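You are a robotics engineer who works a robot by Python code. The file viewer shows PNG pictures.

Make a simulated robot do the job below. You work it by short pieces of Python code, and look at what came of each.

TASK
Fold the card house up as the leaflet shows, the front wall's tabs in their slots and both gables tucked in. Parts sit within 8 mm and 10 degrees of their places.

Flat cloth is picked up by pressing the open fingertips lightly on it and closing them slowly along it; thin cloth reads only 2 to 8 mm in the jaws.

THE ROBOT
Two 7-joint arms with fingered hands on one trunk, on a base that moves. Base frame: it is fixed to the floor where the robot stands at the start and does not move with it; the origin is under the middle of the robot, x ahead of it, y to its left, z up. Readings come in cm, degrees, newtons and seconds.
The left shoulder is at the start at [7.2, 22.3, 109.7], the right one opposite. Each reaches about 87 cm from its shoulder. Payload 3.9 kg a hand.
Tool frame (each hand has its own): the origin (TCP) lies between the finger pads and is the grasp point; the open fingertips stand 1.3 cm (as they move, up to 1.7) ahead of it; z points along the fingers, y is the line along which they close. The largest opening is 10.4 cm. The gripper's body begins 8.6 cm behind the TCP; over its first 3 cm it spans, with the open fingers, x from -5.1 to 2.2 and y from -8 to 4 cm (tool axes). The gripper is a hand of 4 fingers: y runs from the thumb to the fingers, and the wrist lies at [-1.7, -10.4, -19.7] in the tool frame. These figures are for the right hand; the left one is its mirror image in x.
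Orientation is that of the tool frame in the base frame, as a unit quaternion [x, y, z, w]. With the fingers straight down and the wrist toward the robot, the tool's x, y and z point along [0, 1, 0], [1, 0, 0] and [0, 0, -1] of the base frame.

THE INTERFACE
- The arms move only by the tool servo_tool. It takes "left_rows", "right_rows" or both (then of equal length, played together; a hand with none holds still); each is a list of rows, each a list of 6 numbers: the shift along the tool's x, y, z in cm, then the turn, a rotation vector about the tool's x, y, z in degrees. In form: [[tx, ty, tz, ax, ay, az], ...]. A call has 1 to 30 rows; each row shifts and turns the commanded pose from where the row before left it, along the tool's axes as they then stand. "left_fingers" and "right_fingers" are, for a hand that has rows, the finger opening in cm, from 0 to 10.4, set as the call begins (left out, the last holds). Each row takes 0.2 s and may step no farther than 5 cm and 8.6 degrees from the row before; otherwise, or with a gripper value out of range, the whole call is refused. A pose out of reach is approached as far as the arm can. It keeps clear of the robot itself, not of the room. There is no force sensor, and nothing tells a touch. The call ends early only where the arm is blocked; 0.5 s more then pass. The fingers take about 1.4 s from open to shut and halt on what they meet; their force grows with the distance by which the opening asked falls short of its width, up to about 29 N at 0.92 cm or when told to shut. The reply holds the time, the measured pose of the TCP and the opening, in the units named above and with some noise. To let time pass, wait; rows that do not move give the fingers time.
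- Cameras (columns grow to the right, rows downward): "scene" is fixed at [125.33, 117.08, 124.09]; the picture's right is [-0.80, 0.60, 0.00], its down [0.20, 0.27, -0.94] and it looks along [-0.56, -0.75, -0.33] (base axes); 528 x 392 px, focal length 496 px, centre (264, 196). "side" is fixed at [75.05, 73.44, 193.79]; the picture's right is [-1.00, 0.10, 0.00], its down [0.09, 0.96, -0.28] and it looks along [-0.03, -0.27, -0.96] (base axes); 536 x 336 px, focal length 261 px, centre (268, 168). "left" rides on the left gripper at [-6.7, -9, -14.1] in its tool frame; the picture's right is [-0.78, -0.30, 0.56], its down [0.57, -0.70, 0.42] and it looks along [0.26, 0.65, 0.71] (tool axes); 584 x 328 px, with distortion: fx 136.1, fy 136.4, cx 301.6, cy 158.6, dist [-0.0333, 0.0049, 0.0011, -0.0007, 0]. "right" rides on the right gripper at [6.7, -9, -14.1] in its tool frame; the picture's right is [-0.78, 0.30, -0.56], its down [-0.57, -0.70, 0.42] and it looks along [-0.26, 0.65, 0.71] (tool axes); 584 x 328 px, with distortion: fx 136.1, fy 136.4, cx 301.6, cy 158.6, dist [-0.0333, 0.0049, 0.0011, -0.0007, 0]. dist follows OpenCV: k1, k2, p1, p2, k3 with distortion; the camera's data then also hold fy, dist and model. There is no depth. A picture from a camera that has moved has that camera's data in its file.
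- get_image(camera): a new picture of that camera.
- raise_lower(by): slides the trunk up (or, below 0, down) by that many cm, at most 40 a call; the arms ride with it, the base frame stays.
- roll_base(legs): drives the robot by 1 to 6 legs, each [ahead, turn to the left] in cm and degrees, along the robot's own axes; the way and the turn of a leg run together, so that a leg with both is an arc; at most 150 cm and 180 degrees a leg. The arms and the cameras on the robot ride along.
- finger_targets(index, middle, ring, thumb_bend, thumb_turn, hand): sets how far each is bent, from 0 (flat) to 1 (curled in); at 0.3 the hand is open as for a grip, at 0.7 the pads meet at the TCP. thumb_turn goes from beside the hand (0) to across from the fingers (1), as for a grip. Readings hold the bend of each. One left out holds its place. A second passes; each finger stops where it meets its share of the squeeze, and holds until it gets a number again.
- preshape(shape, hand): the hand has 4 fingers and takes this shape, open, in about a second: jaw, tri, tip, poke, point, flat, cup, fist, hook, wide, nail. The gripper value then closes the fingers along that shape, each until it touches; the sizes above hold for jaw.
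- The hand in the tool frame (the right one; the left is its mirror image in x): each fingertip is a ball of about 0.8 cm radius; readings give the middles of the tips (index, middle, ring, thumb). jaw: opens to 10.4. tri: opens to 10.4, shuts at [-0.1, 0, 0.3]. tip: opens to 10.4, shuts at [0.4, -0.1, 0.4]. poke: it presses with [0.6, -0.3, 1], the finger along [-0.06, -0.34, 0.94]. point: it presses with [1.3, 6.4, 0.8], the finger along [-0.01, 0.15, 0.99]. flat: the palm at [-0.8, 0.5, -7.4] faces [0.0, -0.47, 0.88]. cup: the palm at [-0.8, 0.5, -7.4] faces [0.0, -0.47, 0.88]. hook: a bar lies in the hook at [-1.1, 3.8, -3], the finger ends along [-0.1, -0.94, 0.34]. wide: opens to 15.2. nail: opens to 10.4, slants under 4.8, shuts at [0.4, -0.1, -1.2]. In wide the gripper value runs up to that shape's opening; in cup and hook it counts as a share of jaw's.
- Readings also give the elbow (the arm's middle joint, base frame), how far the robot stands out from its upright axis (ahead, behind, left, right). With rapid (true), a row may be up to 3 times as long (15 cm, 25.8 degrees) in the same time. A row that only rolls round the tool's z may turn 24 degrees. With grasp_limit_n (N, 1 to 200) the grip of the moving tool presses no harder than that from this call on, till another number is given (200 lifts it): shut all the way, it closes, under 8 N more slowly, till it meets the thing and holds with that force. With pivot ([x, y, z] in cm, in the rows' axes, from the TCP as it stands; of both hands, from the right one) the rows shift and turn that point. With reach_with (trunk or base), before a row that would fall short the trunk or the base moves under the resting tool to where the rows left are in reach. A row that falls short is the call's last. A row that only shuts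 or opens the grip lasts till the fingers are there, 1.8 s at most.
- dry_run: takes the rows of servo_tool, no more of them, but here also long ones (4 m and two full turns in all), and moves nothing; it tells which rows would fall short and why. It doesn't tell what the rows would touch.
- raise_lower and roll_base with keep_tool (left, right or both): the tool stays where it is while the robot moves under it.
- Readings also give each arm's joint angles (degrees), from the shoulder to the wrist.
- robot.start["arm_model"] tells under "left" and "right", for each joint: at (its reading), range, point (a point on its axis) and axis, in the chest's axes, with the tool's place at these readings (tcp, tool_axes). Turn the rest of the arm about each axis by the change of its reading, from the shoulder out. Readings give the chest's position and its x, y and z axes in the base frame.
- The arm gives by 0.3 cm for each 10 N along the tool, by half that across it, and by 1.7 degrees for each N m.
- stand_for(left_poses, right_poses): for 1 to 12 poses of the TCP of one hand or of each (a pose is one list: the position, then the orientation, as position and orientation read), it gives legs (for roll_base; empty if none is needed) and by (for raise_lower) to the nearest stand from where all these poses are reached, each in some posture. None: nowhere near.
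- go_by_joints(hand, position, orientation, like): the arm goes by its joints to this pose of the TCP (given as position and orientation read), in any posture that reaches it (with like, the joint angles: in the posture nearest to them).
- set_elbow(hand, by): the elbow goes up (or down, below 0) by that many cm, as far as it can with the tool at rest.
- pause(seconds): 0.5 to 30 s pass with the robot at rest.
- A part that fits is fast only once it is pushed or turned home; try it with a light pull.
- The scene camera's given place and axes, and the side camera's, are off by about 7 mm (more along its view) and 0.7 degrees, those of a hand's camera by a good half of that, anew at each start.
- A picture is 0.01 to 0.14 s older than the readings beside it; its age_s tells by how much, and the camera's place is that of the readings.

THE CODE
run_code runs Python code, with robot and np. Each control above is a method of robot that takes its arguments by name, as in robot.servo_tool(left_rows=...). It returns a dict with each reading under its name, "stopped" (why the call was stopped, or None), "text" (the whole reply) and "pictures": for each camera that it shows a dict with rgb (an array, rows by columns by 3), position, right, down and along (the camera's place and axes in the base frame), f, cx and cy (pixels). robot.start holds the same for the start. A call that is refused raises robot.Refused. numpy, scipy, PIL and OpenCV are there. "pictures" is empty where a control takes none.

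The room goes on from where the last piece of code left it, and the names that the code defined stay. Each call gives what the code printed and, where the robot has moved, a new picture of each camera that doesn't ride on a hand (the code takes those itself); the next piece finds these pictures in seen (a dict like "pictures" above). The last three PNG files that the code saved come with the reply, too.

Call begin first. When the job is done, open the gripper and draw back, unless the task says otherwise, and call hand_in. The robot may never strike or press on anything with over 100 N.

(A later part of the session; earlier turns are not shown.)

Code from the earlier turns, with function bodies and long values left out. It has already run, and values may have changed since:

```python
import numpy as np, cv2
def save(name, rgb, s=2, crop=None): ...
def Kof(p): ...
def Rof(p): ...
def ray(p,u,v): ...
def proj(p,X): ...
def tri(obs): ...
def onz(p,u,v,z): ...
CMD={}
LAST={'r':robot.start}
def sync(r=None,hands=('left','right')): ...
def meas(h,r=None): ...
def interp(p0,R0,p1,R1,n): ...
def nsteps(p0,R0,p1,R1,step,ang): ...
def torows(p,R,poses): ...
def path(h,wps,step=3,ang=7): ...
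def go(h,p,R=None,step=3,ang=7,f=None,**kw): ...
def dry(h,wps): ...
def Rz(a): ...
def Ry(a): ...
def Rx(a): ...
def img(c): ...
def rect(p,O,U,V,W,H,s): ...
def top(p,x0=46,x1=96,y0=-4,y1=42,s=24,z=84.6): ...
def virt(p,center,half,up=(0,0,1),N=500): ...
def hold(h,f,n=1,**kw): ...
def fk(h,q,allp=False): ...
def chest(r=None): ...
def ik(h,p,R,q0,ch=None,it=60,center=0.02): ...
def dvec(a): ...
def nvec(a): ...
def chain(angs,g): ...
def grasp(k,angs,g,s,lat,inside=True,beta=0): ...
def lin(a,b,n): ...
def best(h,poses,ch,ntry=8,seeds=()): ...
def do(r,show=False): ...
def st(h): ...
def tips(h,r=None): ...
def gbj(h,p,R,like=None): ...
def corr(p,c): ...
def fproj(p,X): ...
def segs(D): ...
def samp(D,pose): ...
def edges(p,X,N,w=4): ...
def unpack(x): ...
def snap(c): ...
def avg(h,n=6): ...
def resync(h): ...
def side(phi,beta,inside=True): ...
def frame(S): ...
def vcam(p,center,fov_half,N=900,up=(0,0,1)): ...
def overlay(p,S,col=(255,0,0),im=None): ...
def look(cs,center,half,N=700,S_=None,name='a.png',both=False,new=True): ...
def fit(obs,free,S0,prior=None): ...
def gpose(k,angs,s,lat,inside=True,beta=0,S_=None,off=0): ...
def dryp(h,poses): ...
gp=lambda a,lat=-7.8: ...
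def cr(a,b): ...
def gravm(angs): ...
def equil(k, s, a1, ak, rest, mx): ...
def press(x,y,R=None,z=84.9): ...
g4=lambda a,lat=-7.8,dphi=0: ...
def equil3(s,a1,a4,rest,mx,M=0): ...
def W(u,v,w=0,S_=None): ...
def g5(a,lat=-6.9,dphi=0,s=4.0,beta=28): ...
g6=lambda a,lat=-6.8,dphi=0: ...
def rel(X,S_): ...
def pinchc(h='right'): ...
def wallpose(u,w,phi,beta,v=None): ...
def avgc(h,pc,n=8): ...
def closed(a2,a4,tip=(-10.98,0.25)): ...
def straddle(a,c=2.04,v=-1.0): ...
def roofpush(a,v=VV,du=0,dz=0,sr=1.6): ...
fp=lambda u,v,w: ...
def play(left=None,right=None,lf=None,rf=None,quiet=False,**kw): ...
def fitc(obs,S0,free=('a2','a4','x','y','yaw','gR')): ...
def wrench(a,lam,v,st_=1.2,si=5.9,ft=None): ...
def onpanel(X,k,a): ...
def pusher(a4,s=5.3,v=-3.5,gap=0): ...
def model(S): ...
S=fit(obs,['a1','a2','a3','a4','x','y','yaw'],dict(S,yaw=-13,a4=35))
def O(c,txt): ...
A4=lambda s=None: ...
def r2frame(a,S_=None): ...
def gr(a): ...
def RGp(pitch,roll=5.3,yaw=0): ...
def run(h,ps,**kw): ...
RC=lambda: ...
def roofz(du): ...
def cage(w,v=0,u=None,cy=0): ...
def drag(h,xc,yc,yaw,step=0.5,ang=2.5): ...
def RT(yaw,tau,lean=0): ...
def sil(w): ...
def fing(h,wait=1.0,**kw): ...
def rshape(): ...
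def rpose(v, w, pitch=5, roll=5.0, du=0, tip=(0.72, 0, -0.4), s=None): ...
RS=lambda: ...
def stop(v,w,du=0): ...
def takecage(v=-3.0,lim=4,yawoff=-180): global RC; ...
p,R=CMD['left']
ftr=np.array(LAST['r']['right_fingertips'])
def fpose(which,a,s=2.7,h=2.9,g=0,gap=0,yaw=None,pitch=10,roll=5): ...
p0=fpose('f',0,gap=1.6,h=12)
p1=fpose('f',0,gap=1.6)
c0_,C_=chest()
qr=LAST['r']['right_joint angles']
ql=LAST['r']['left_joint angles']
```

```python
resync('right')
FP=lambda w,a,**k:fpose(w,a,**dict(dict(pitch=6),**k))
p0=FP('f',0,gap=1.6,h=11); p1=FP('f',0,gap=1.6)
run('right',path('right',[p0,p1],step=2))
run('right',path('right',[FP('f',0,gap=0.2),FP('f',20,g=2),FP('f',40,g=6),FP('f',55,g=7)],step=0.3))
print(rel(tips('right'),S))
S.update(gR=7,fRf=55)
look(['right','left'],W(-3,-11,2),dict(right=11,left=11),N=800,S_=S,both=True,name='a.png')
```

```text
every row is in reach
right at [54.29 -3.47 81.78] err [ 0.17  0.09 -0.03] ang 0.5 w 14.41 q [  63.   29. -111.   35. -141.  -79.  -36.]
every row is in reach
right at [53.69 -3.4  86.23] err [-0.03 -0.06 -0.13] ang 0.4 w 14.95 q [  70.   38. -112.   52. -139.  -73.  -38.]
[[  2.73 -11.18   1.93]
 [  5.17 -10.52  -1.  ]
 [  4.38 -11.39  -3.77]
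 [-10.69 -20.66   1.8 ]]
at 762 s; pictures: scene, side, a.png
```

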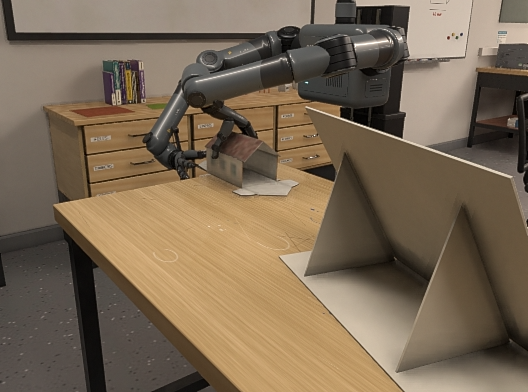

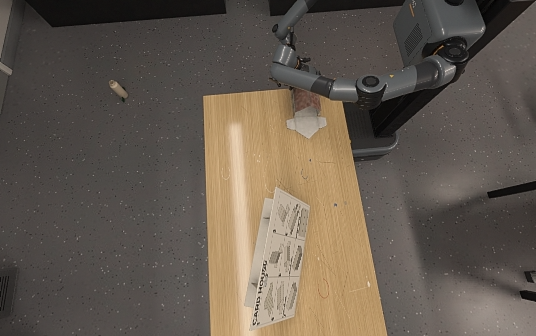

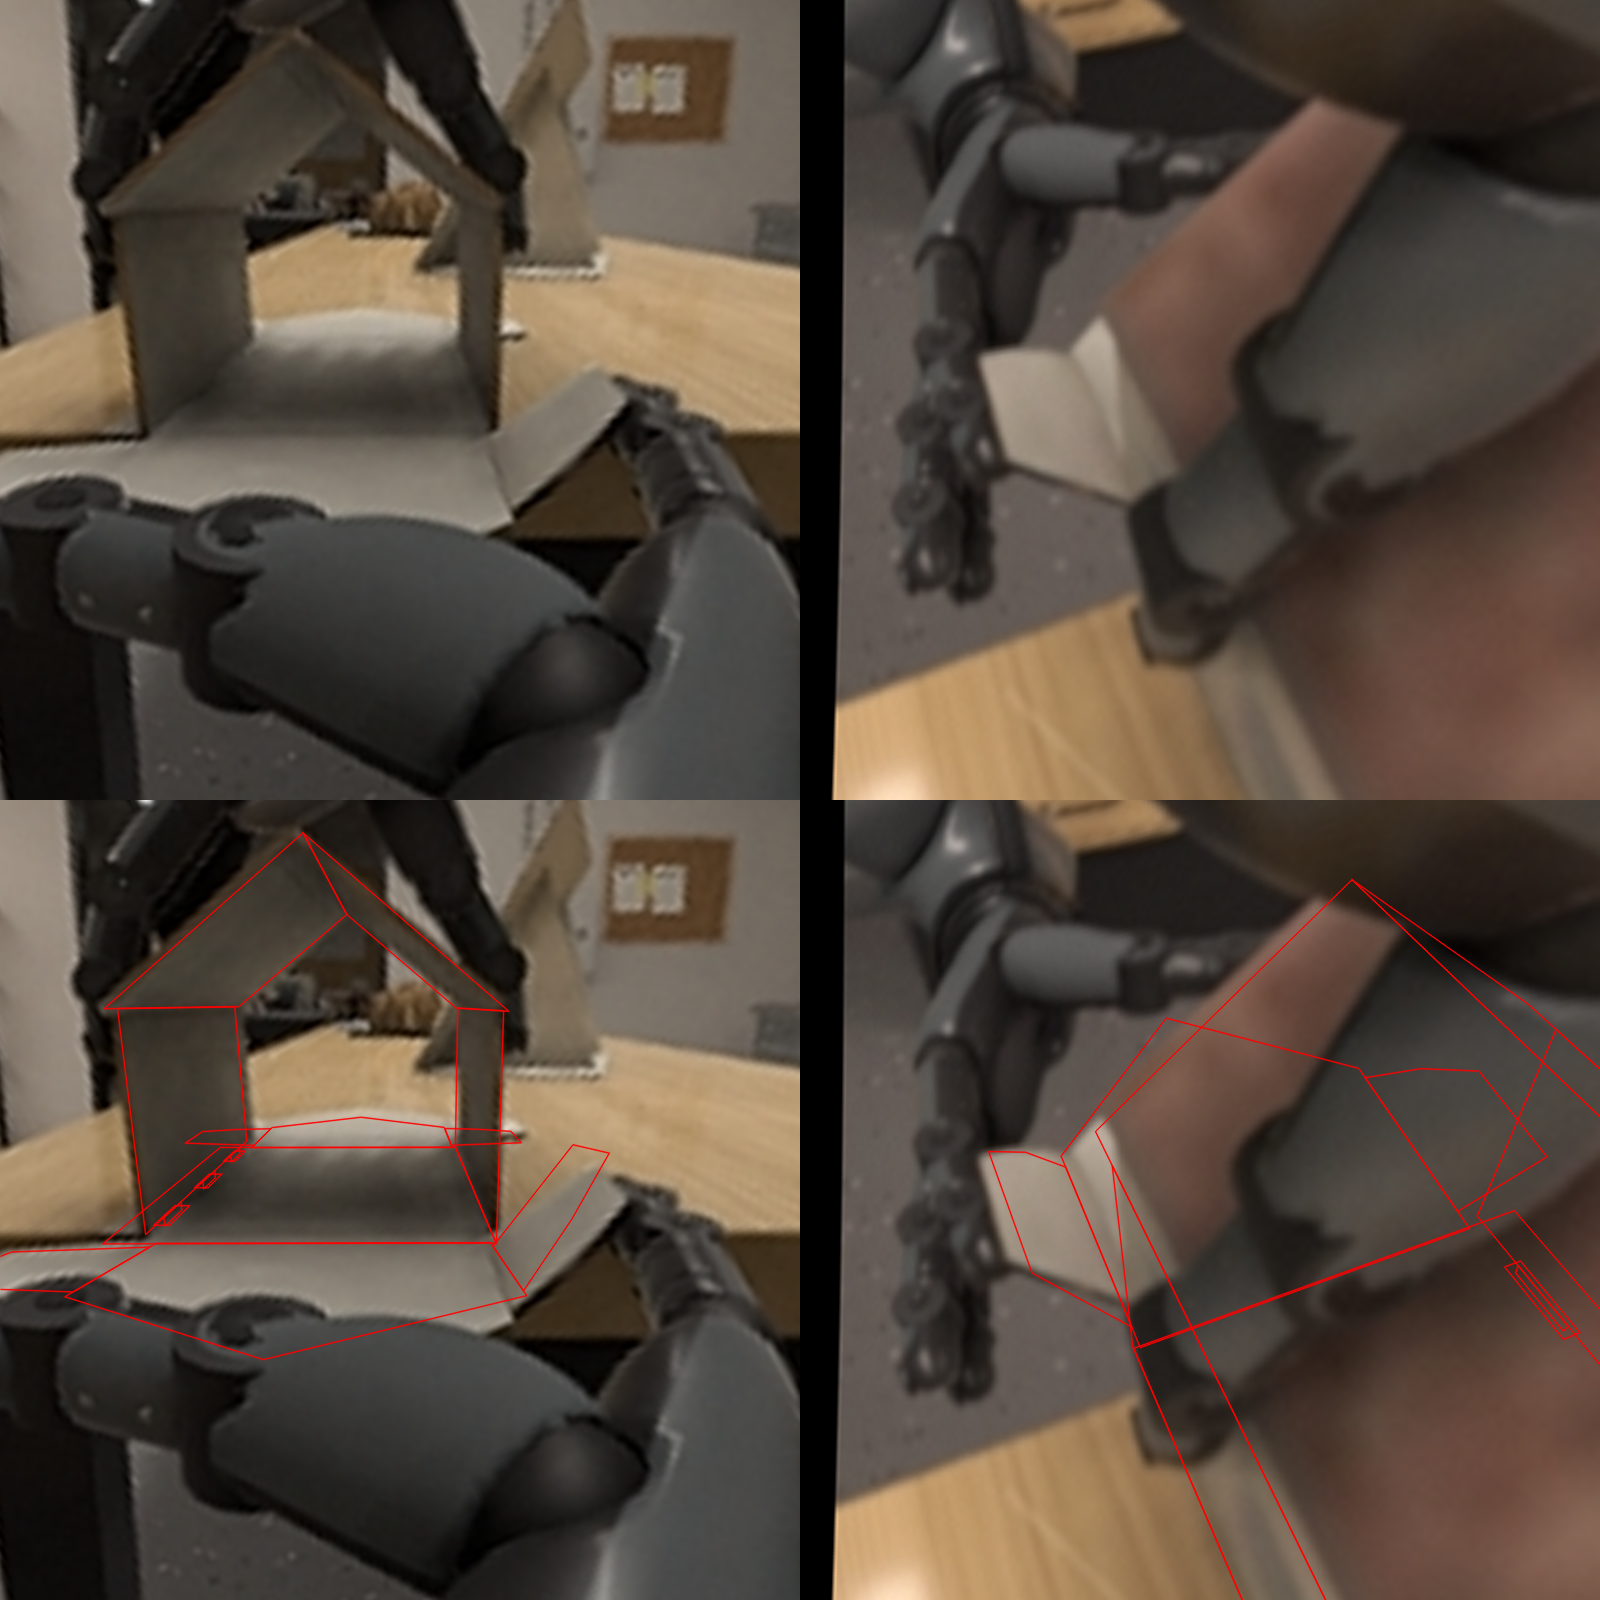

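```python
ftr[0]=np.array(LAST['r']['right_fingertips'])[0]; print(ftr[0],LAST['r']['right_bend'])
run('right',path('right',[FP('f',58,g=2),FP('f',70,g=1),FP('f',82,g=0),FP('f',92,g=0)],step=0.3))
print(rel(tips('right'),S),LAST['r']['right_fingertips'][0])
S.update(gR=1,fRf=92)
look(['right','left'],W(-3,-11,2),dict(right=11,left=11),N=800,S_=S,both=True,name='a.png')
```

```text
[ 1.52  7.96 -0.86] [0.15, 0.0, 0.0, 0.0, 0.96]
every row is in reach
right at [51.72 -3.66 87.04] err [ 0.11 -0.11  0.01] ang 0.5 w 15.13 q [  71.   43. -113.   60. -138.  -70.  -42.]
[[  0.96 -11.54   2.75]
 [  3.22 -10.79  -0.13]
 [  2.44 -11.65  -2.91]
 [-12.68 -20.92   2.57]] [1.52, 8.08, -1.04]
at 764 s; pictures: scene, side, a.png
```

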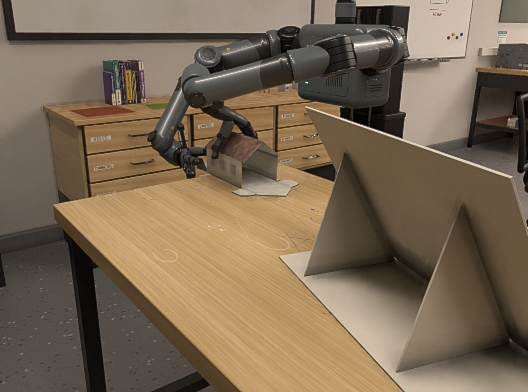

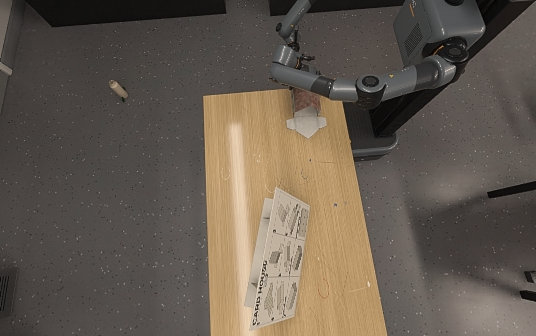

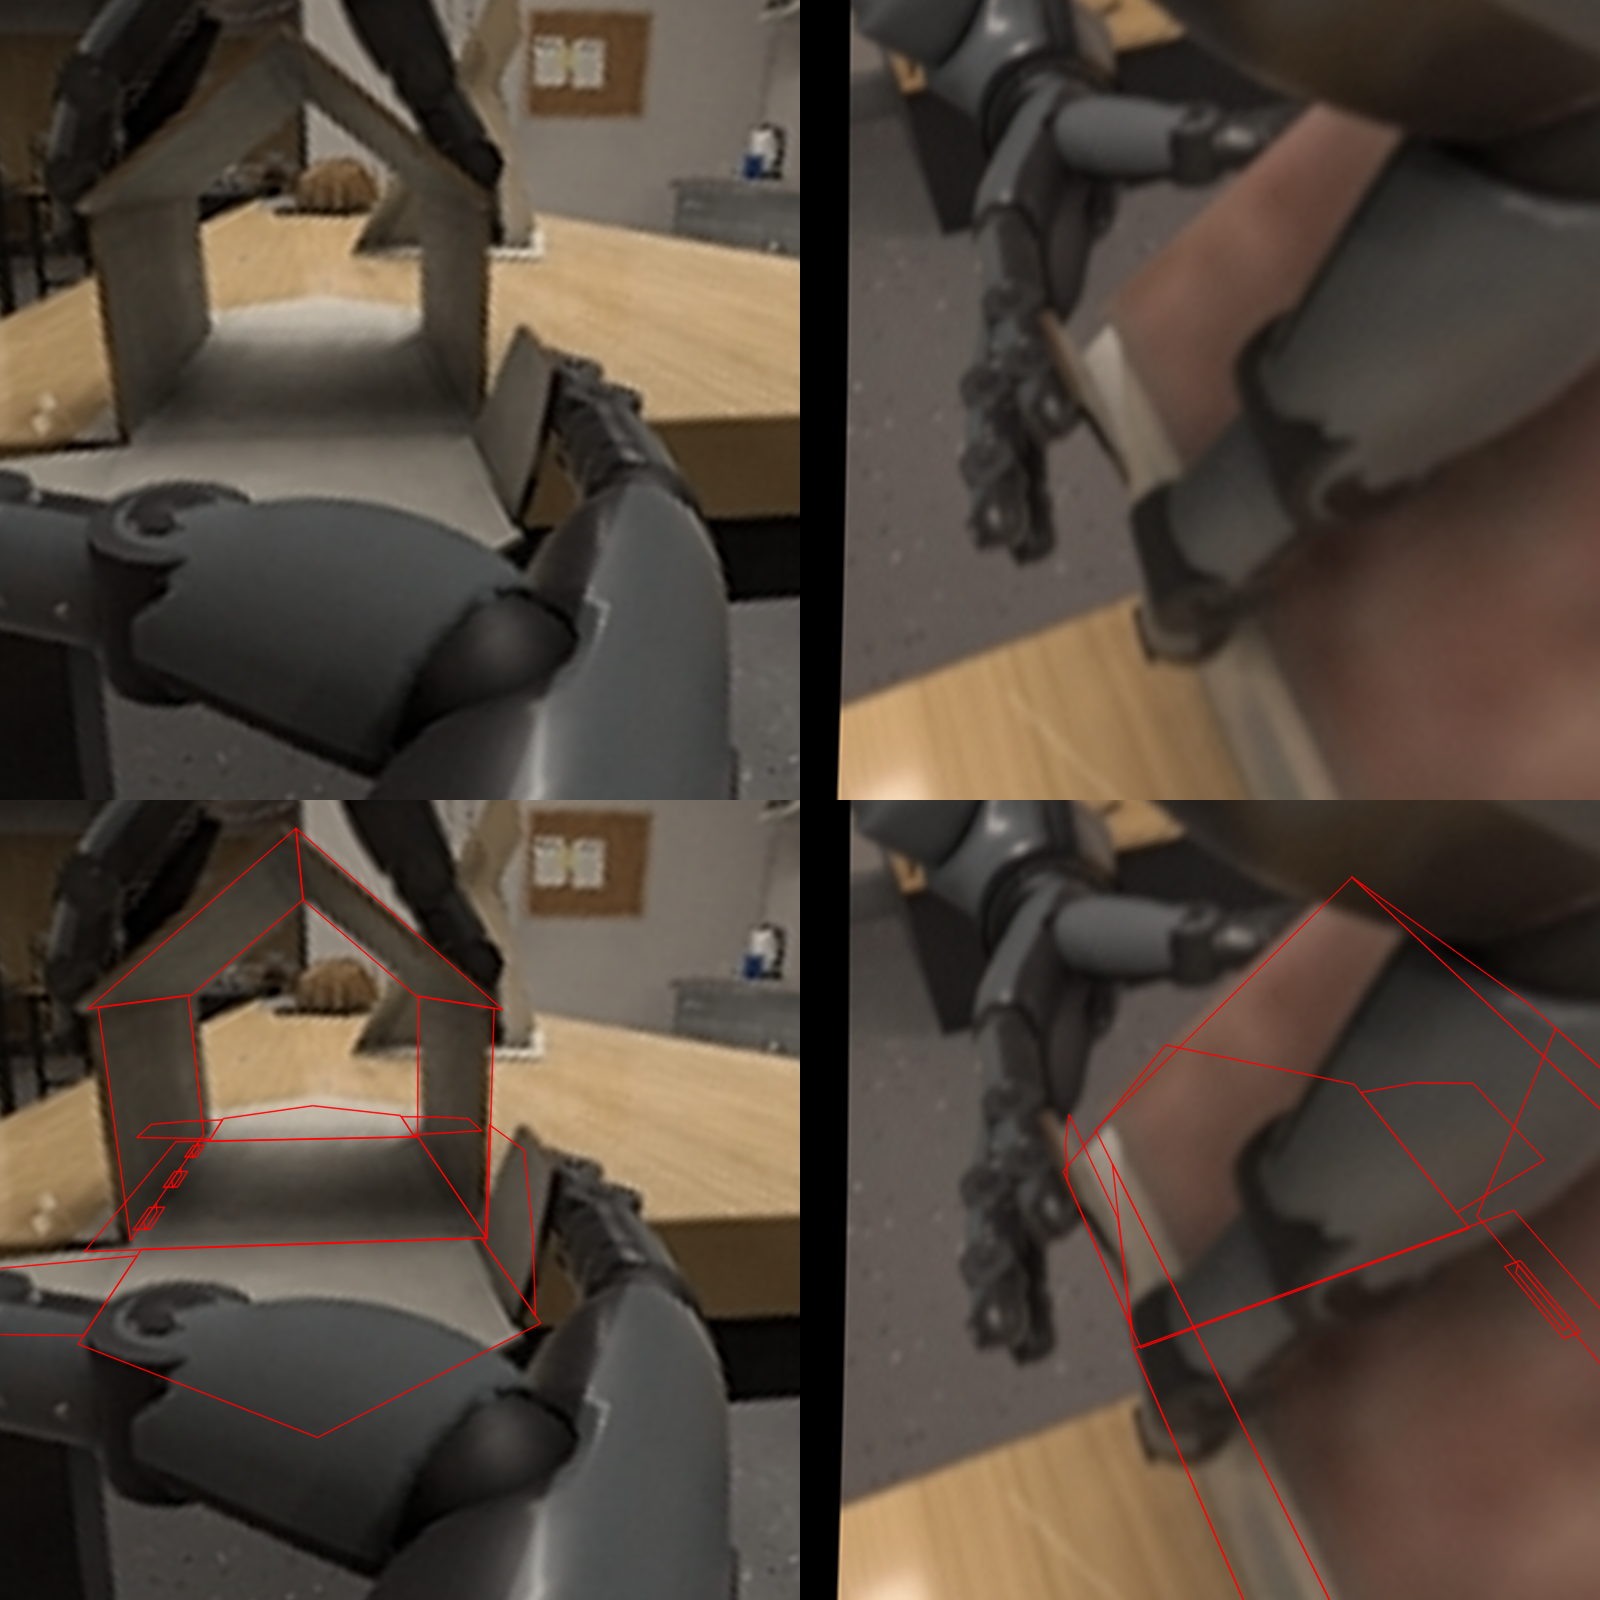

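```python
run('right',path('right',[FP('f',102,g=0),FP('f',112,g=0,s=2.8)],step=0.3))
print(rel(tips('right'),S),LAST['r']['right_fingertips'][0])
S.update(gR=-1,fRf=95)
look(['right','left'],W(-3,-11,2),dict(right=11,left=11),N=700,S_=S,both=False,name='b.png')
run('right',path('right',[FP('f',90,g=0),FP('f',60,g=0),FP('f',45,g=0,gap=1.0)],step=0.4))
S.update(gR=-2,fRf=62)
look(['right','left'],W(-3,-11,2),dict(right=11,left=11),N=800,S_=S,both=True,name='a.png')
```

```text
every row is in reach
right at [50.67 -3.68 87.24] err [ 0.08 -0.13 -0.  ] ang 0.5 w 15.12 q [  72.   44. -114.   64. -138.  -70.  -43.]
[[ -0.09 -11.56   2.95]
 [  2.17 -10.81   0.07]
 [  1.39 -11.67  -2.71]
 [-13.73 -20.94   2.77]] [1.52, 8.08, -1.04]
every row is in reach
right at [54.14 -3.8  84.99] err [ 0.09 -0.25  0.13] ang 0.5 w 14.91 q [  68.   36. -112.   46. -140.  -75.  -37.]
at 768 s; pictures: scene, side, b.png, a.png
```

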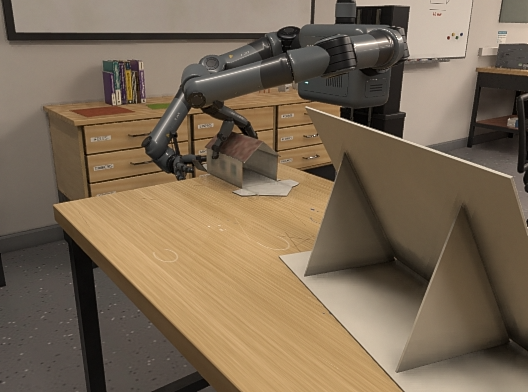

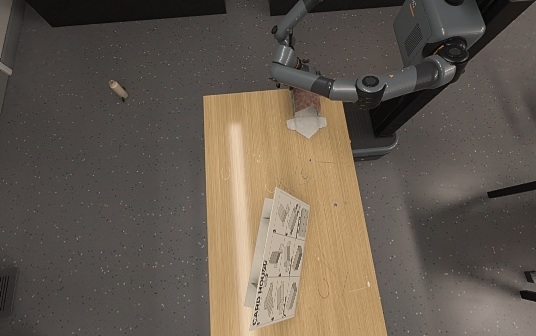

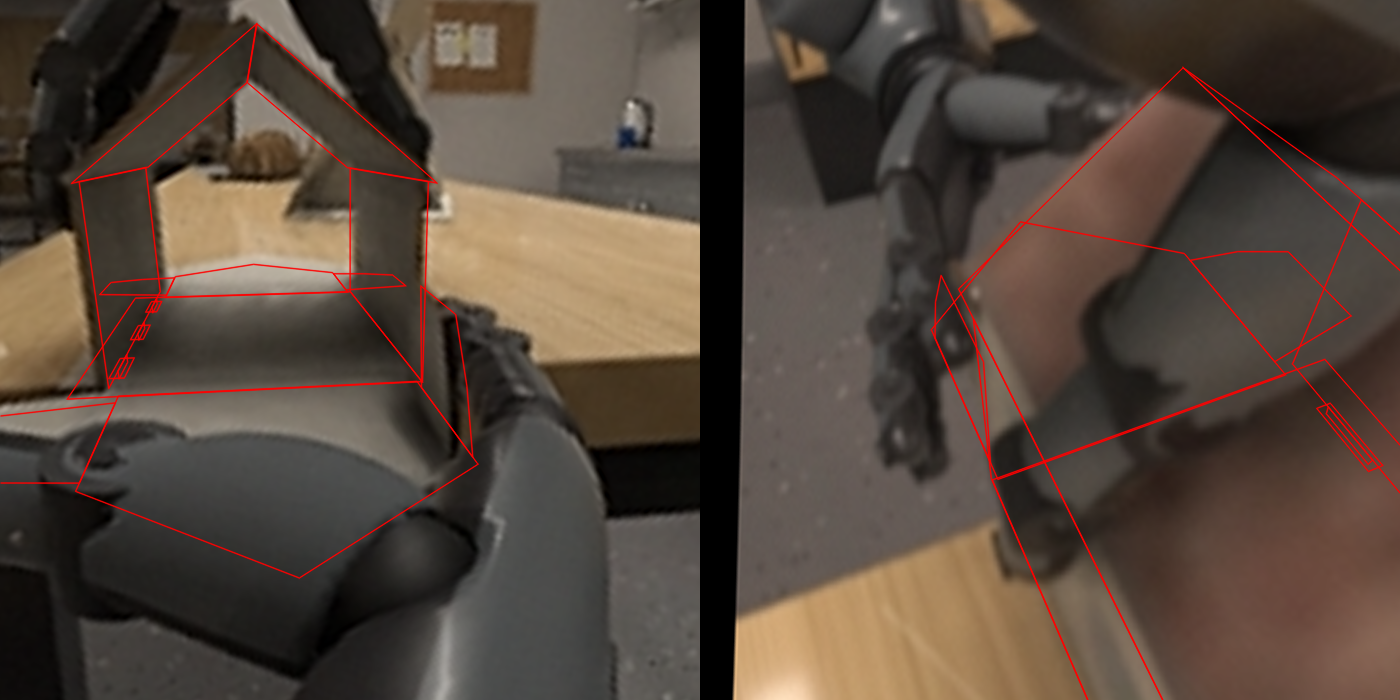

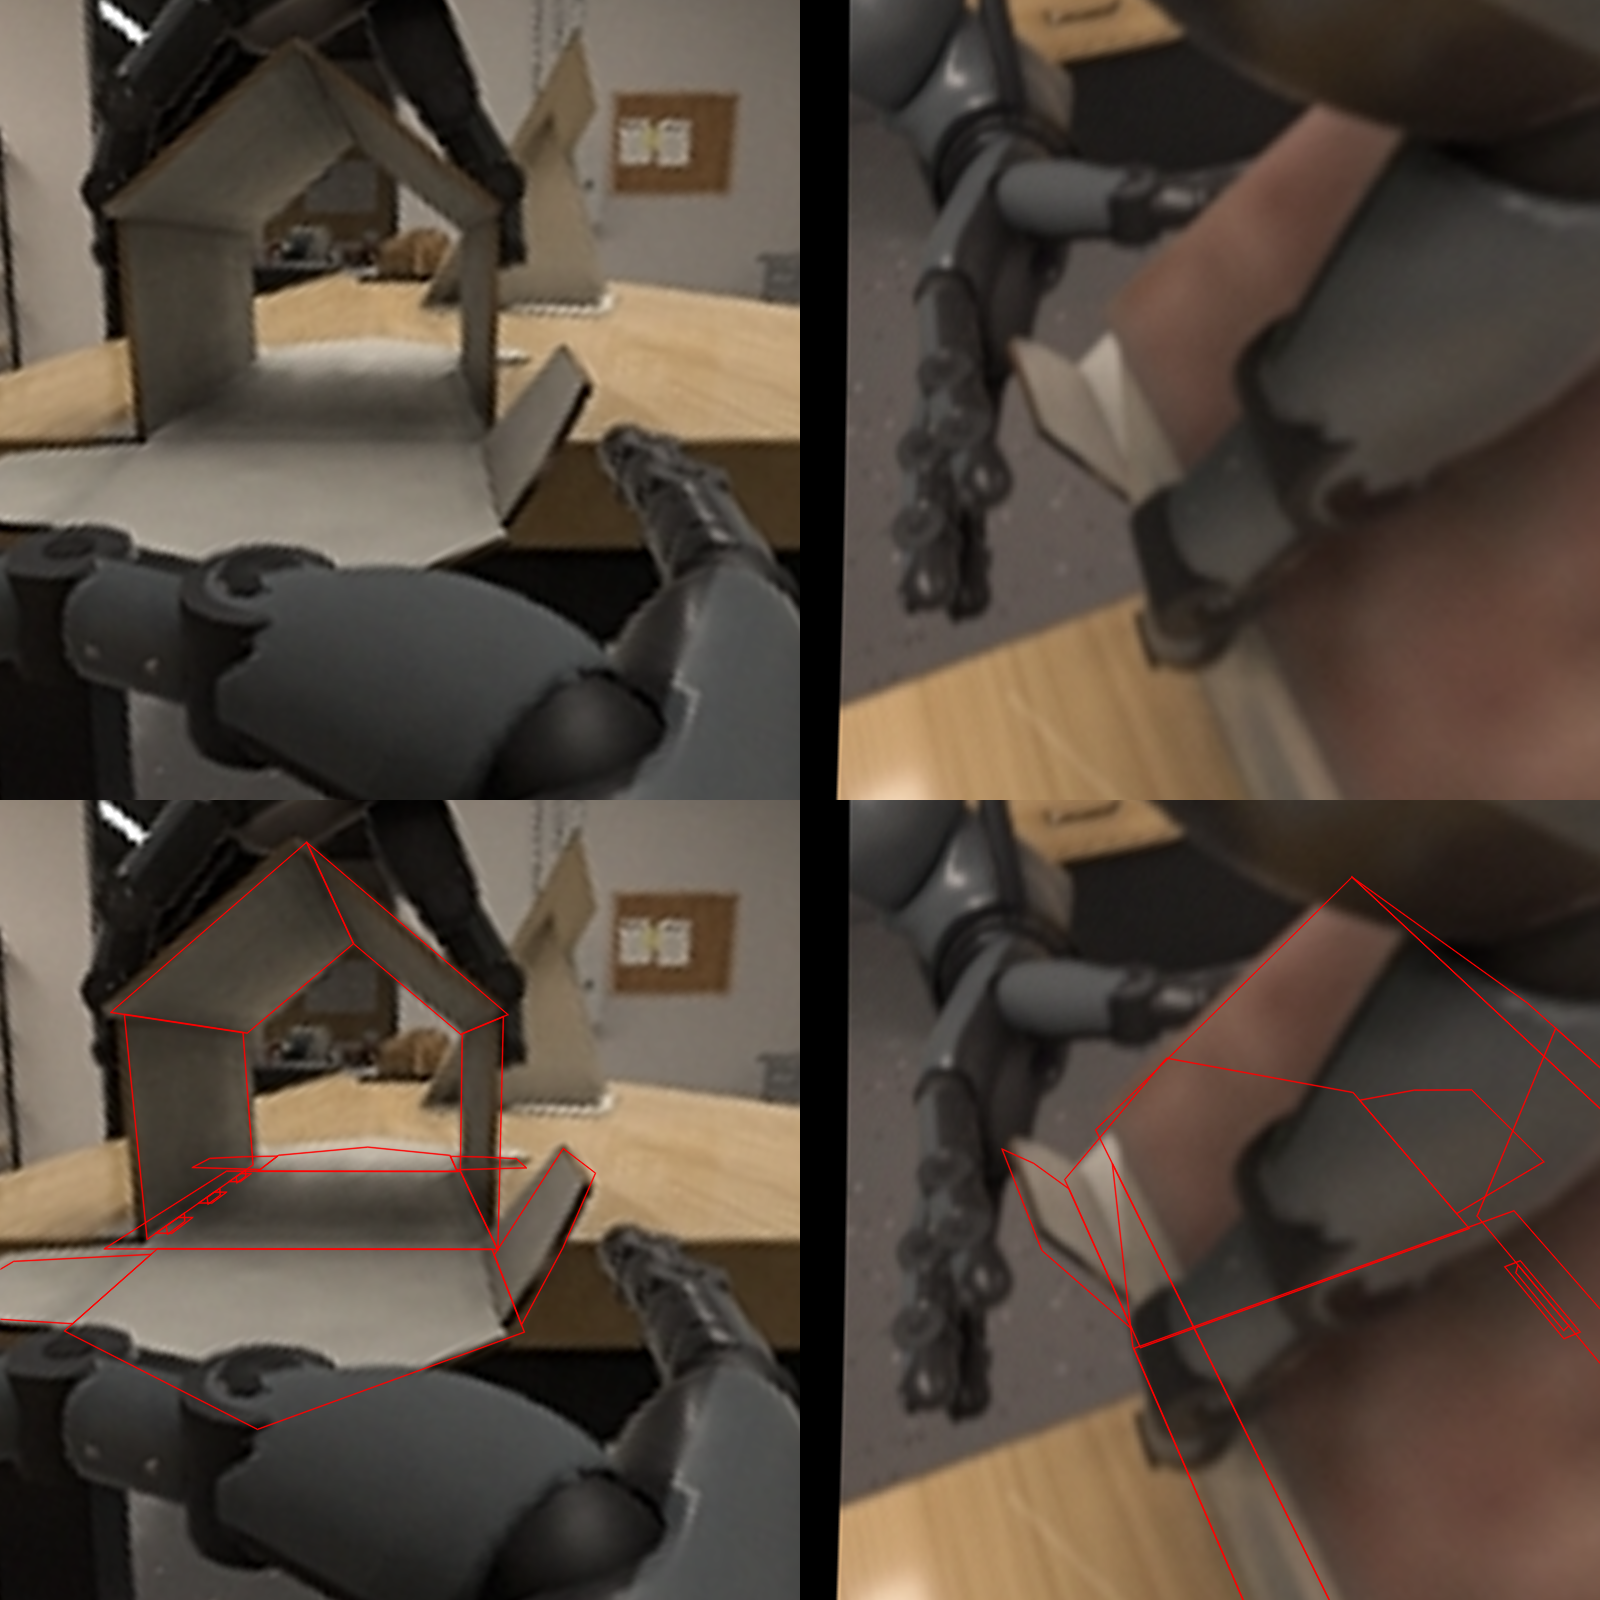

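```python
def setyaw(y,dx=0,dy=0):
    c=W(-5.45,0,0); S['yaw']=y; o=c+[dx,dy,0]+Rz(y)@np.array([5.45,0,0]); S['x'],S['y']=o[:2]
setyaw(-1.8,0.0,0.05)
run('right',path('right',[FP('f',30,gap=1.5,h=15)],step=2.5))
ftr=fing('right',thumb_bend=0.2,index=0.12); print(ftr)
run('right',path('right',[FP('n',0,gap=1.7,h=16,yaw=-10),FP('n',0,gap=1.7,h=9),FP('n',0,gap=1.7)],step=2))
run('right',path('right',[FP('n',0,gap=0.2),FP('n',20,g=1),FP('n',40,g=2),FP('n',58,g=2)],step=0.3))
print(rel(tips('right'),S),LAST['r']['right_fingertips'][3])
S.update(gR=2,fRn=55,fRf=60)
look(['right','scene'],W(-9,-10,3),dict(right=9,scene=14),N=800,S_=S,both=True,name='a.png')
```

```text
every row is in reach
right at [ 53.52 -15.92  83.8 ] err [ 0.04 -0.28  0.24] ang 0.2 w 14.91 q [  62.   42. -112.   37. -142.  -88.  -35.]
[[ 1.46  8.27 -1.07]
 [-1.09 10.61 -1.92]
 [-3.91  9.72 -2.48]
 [ 0.17 -6.84 -0.12]]
every row is in reach
right at [48.91 -5.   81.66] err [-0.03 -0.13 -0.  ] ang 0.4 w 13.7 q [  26.   40.  -89.   92.  -68.  -80. -136.]
every row is in reach
right at [49.47 -5.05 86.16] err [ 0.04 -0.23 -0.02] ang 0.6 w 14.65 q [  28.   44.  -88.  101.  -65.  -80. -142.]
[[ -3.73 -23.73   1.83]
 [ -2.87 -25.68  -0.95]
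 [ -3.69 -25.05  -3.75]
 [-13.82 -11.21   1.52]] [-0.12, -7.73, -0.75]
at 778 s; pictures: scene, side, a.png
```

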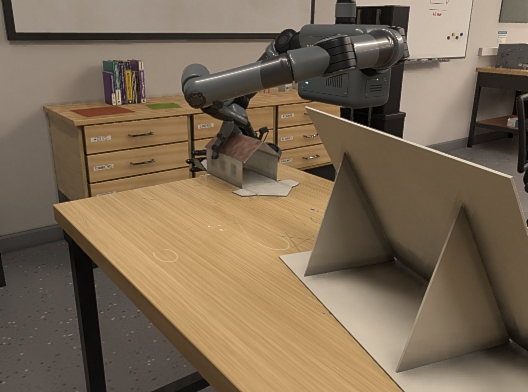

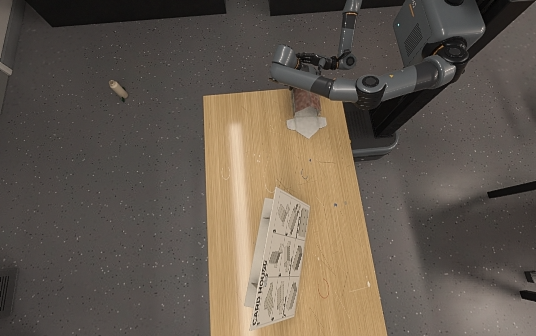

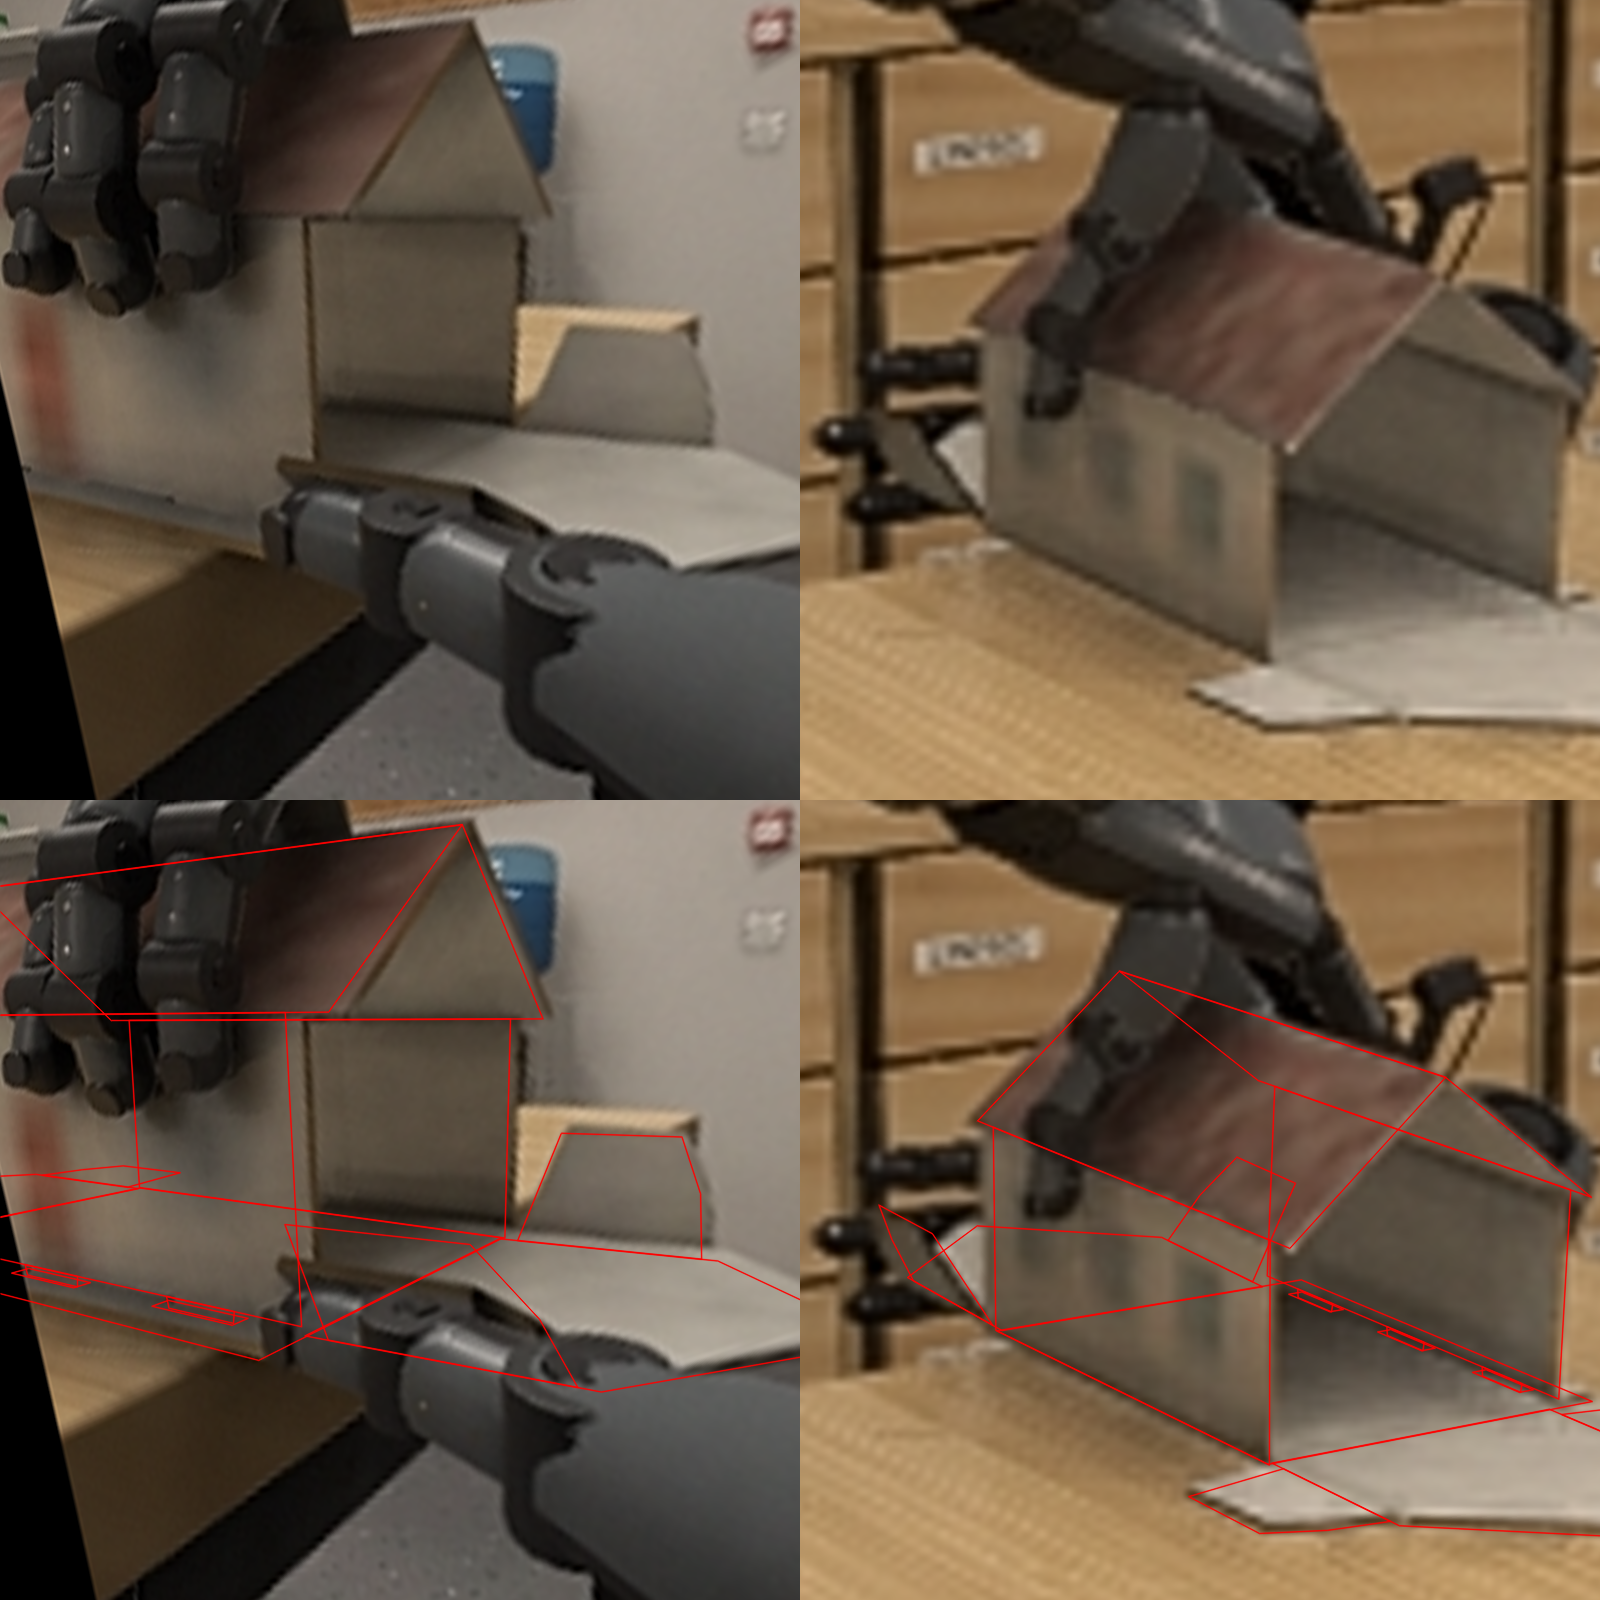

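```python
setyaw(-0.3,0.1,-0.1)
ftr[3]=np.array(LAST['r']['right_fingertips'])[3]
run('right',path('right',[FP('n',58,g=2),FP('n',72,g=1),FP('n',86,g=0),FP('n',98,g=0)],step=0.3))
print(rel(tips('right'),S),LAST['r']['right_fingertips'][3])
S.update(gR=1,fRn=90)
look(['right','left'],W(-9,-10,3),dict(right=9,left=14),N=800,S_=S,both=True,name='a.png')
```

```text
every row is in reach
right at [52.49 -5.46 87.42] err [-0.19 -0.07  0.06] ang 0.8 w 14.72 q [  31.   46.  -86.  100.  -63.  -75. -140.]
[[ -1.2  -23.91   3.08]
 [ -0.32 -25.85   0.3 ]
 [ -1.14 -25.22  -2.5 ]
 [-11.47 -11.41   2.87]] [-0.04, -7.84, -0.78]
at 782 s; pictures: scene, side, a.png
```

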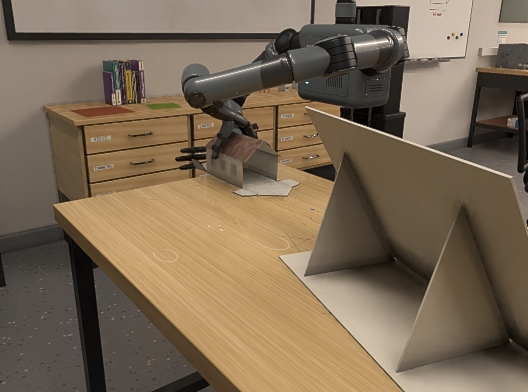

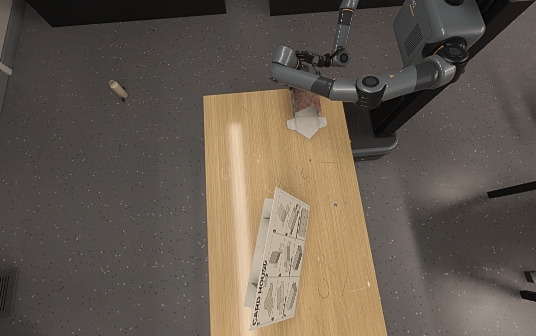

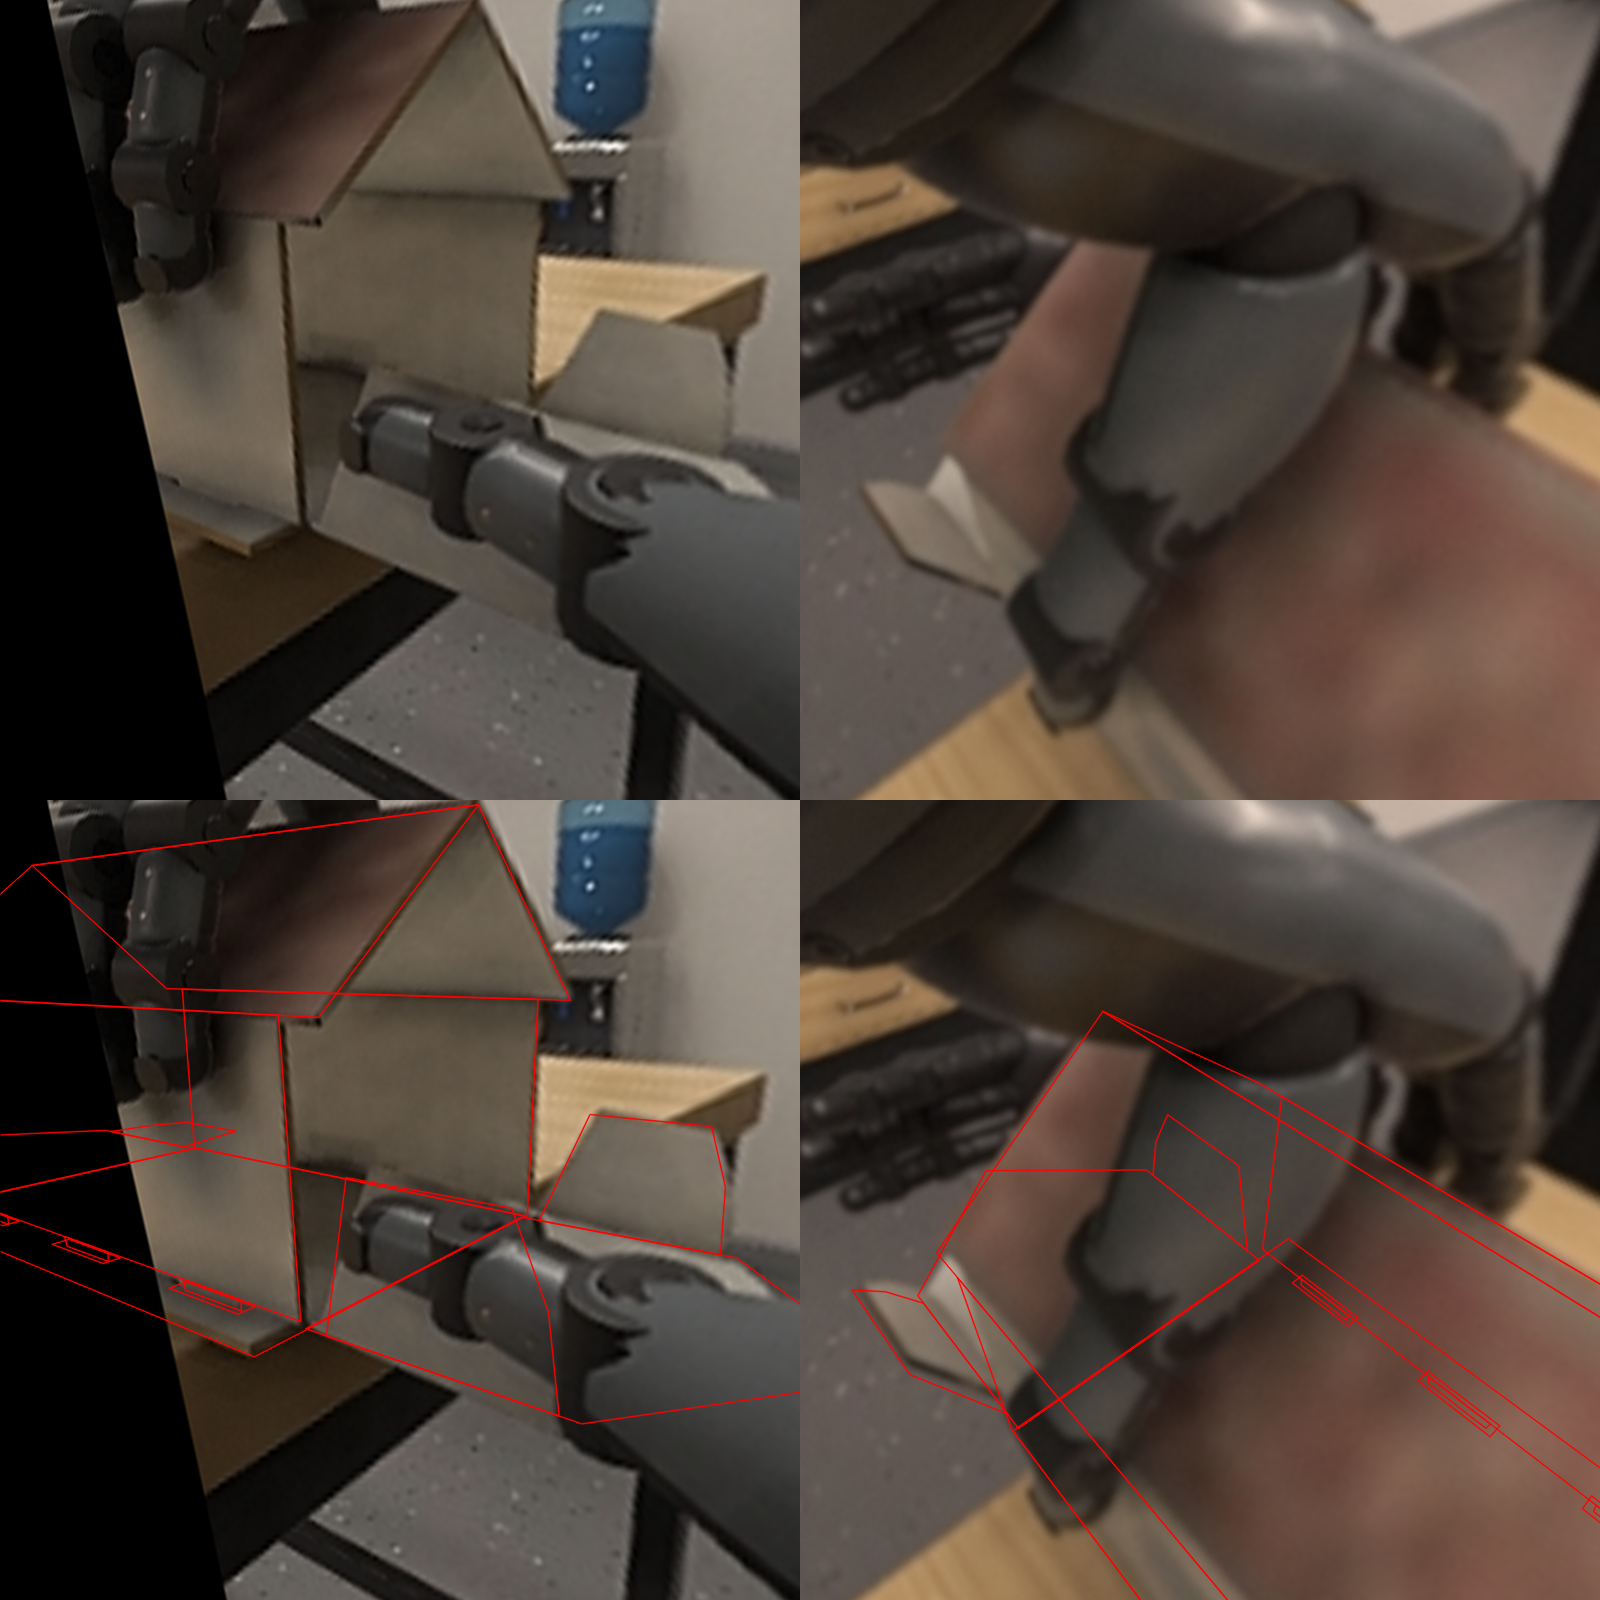

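```python
run('right',path('right',[FP('n',80),FP('n',60),FP('n',45,gap=1.5)],step=0.4))
run('right',path('right',[FP('n',45,gap=2,h=14),rpose(-25,4,pitch=0,du=3)],step=2))
S.update(gR=-2,fRn=65)
look(['right','scene'],W(-5,-8,4),dict(right=11,scene=16),N=800,S_=S,both=True,name='a.png')
```

```text
every row is in reach
right at [49.63 -5.55 84.74] err [ 0.04 -0.18 -0.02] ang 0.4 w 14.65 q [  28.   45.  -88.   98.  -66.  -78. -138.]
every row is in reach
right at [ 55.71 -13.45  88.21] err [-0.04 -0.18 -0.1 ] ang 0.5 w 14.65 q [  62.   68. -102.   83. -124.  -47.  -61.]
at 787 s; pictures: scene, side, a.png
```

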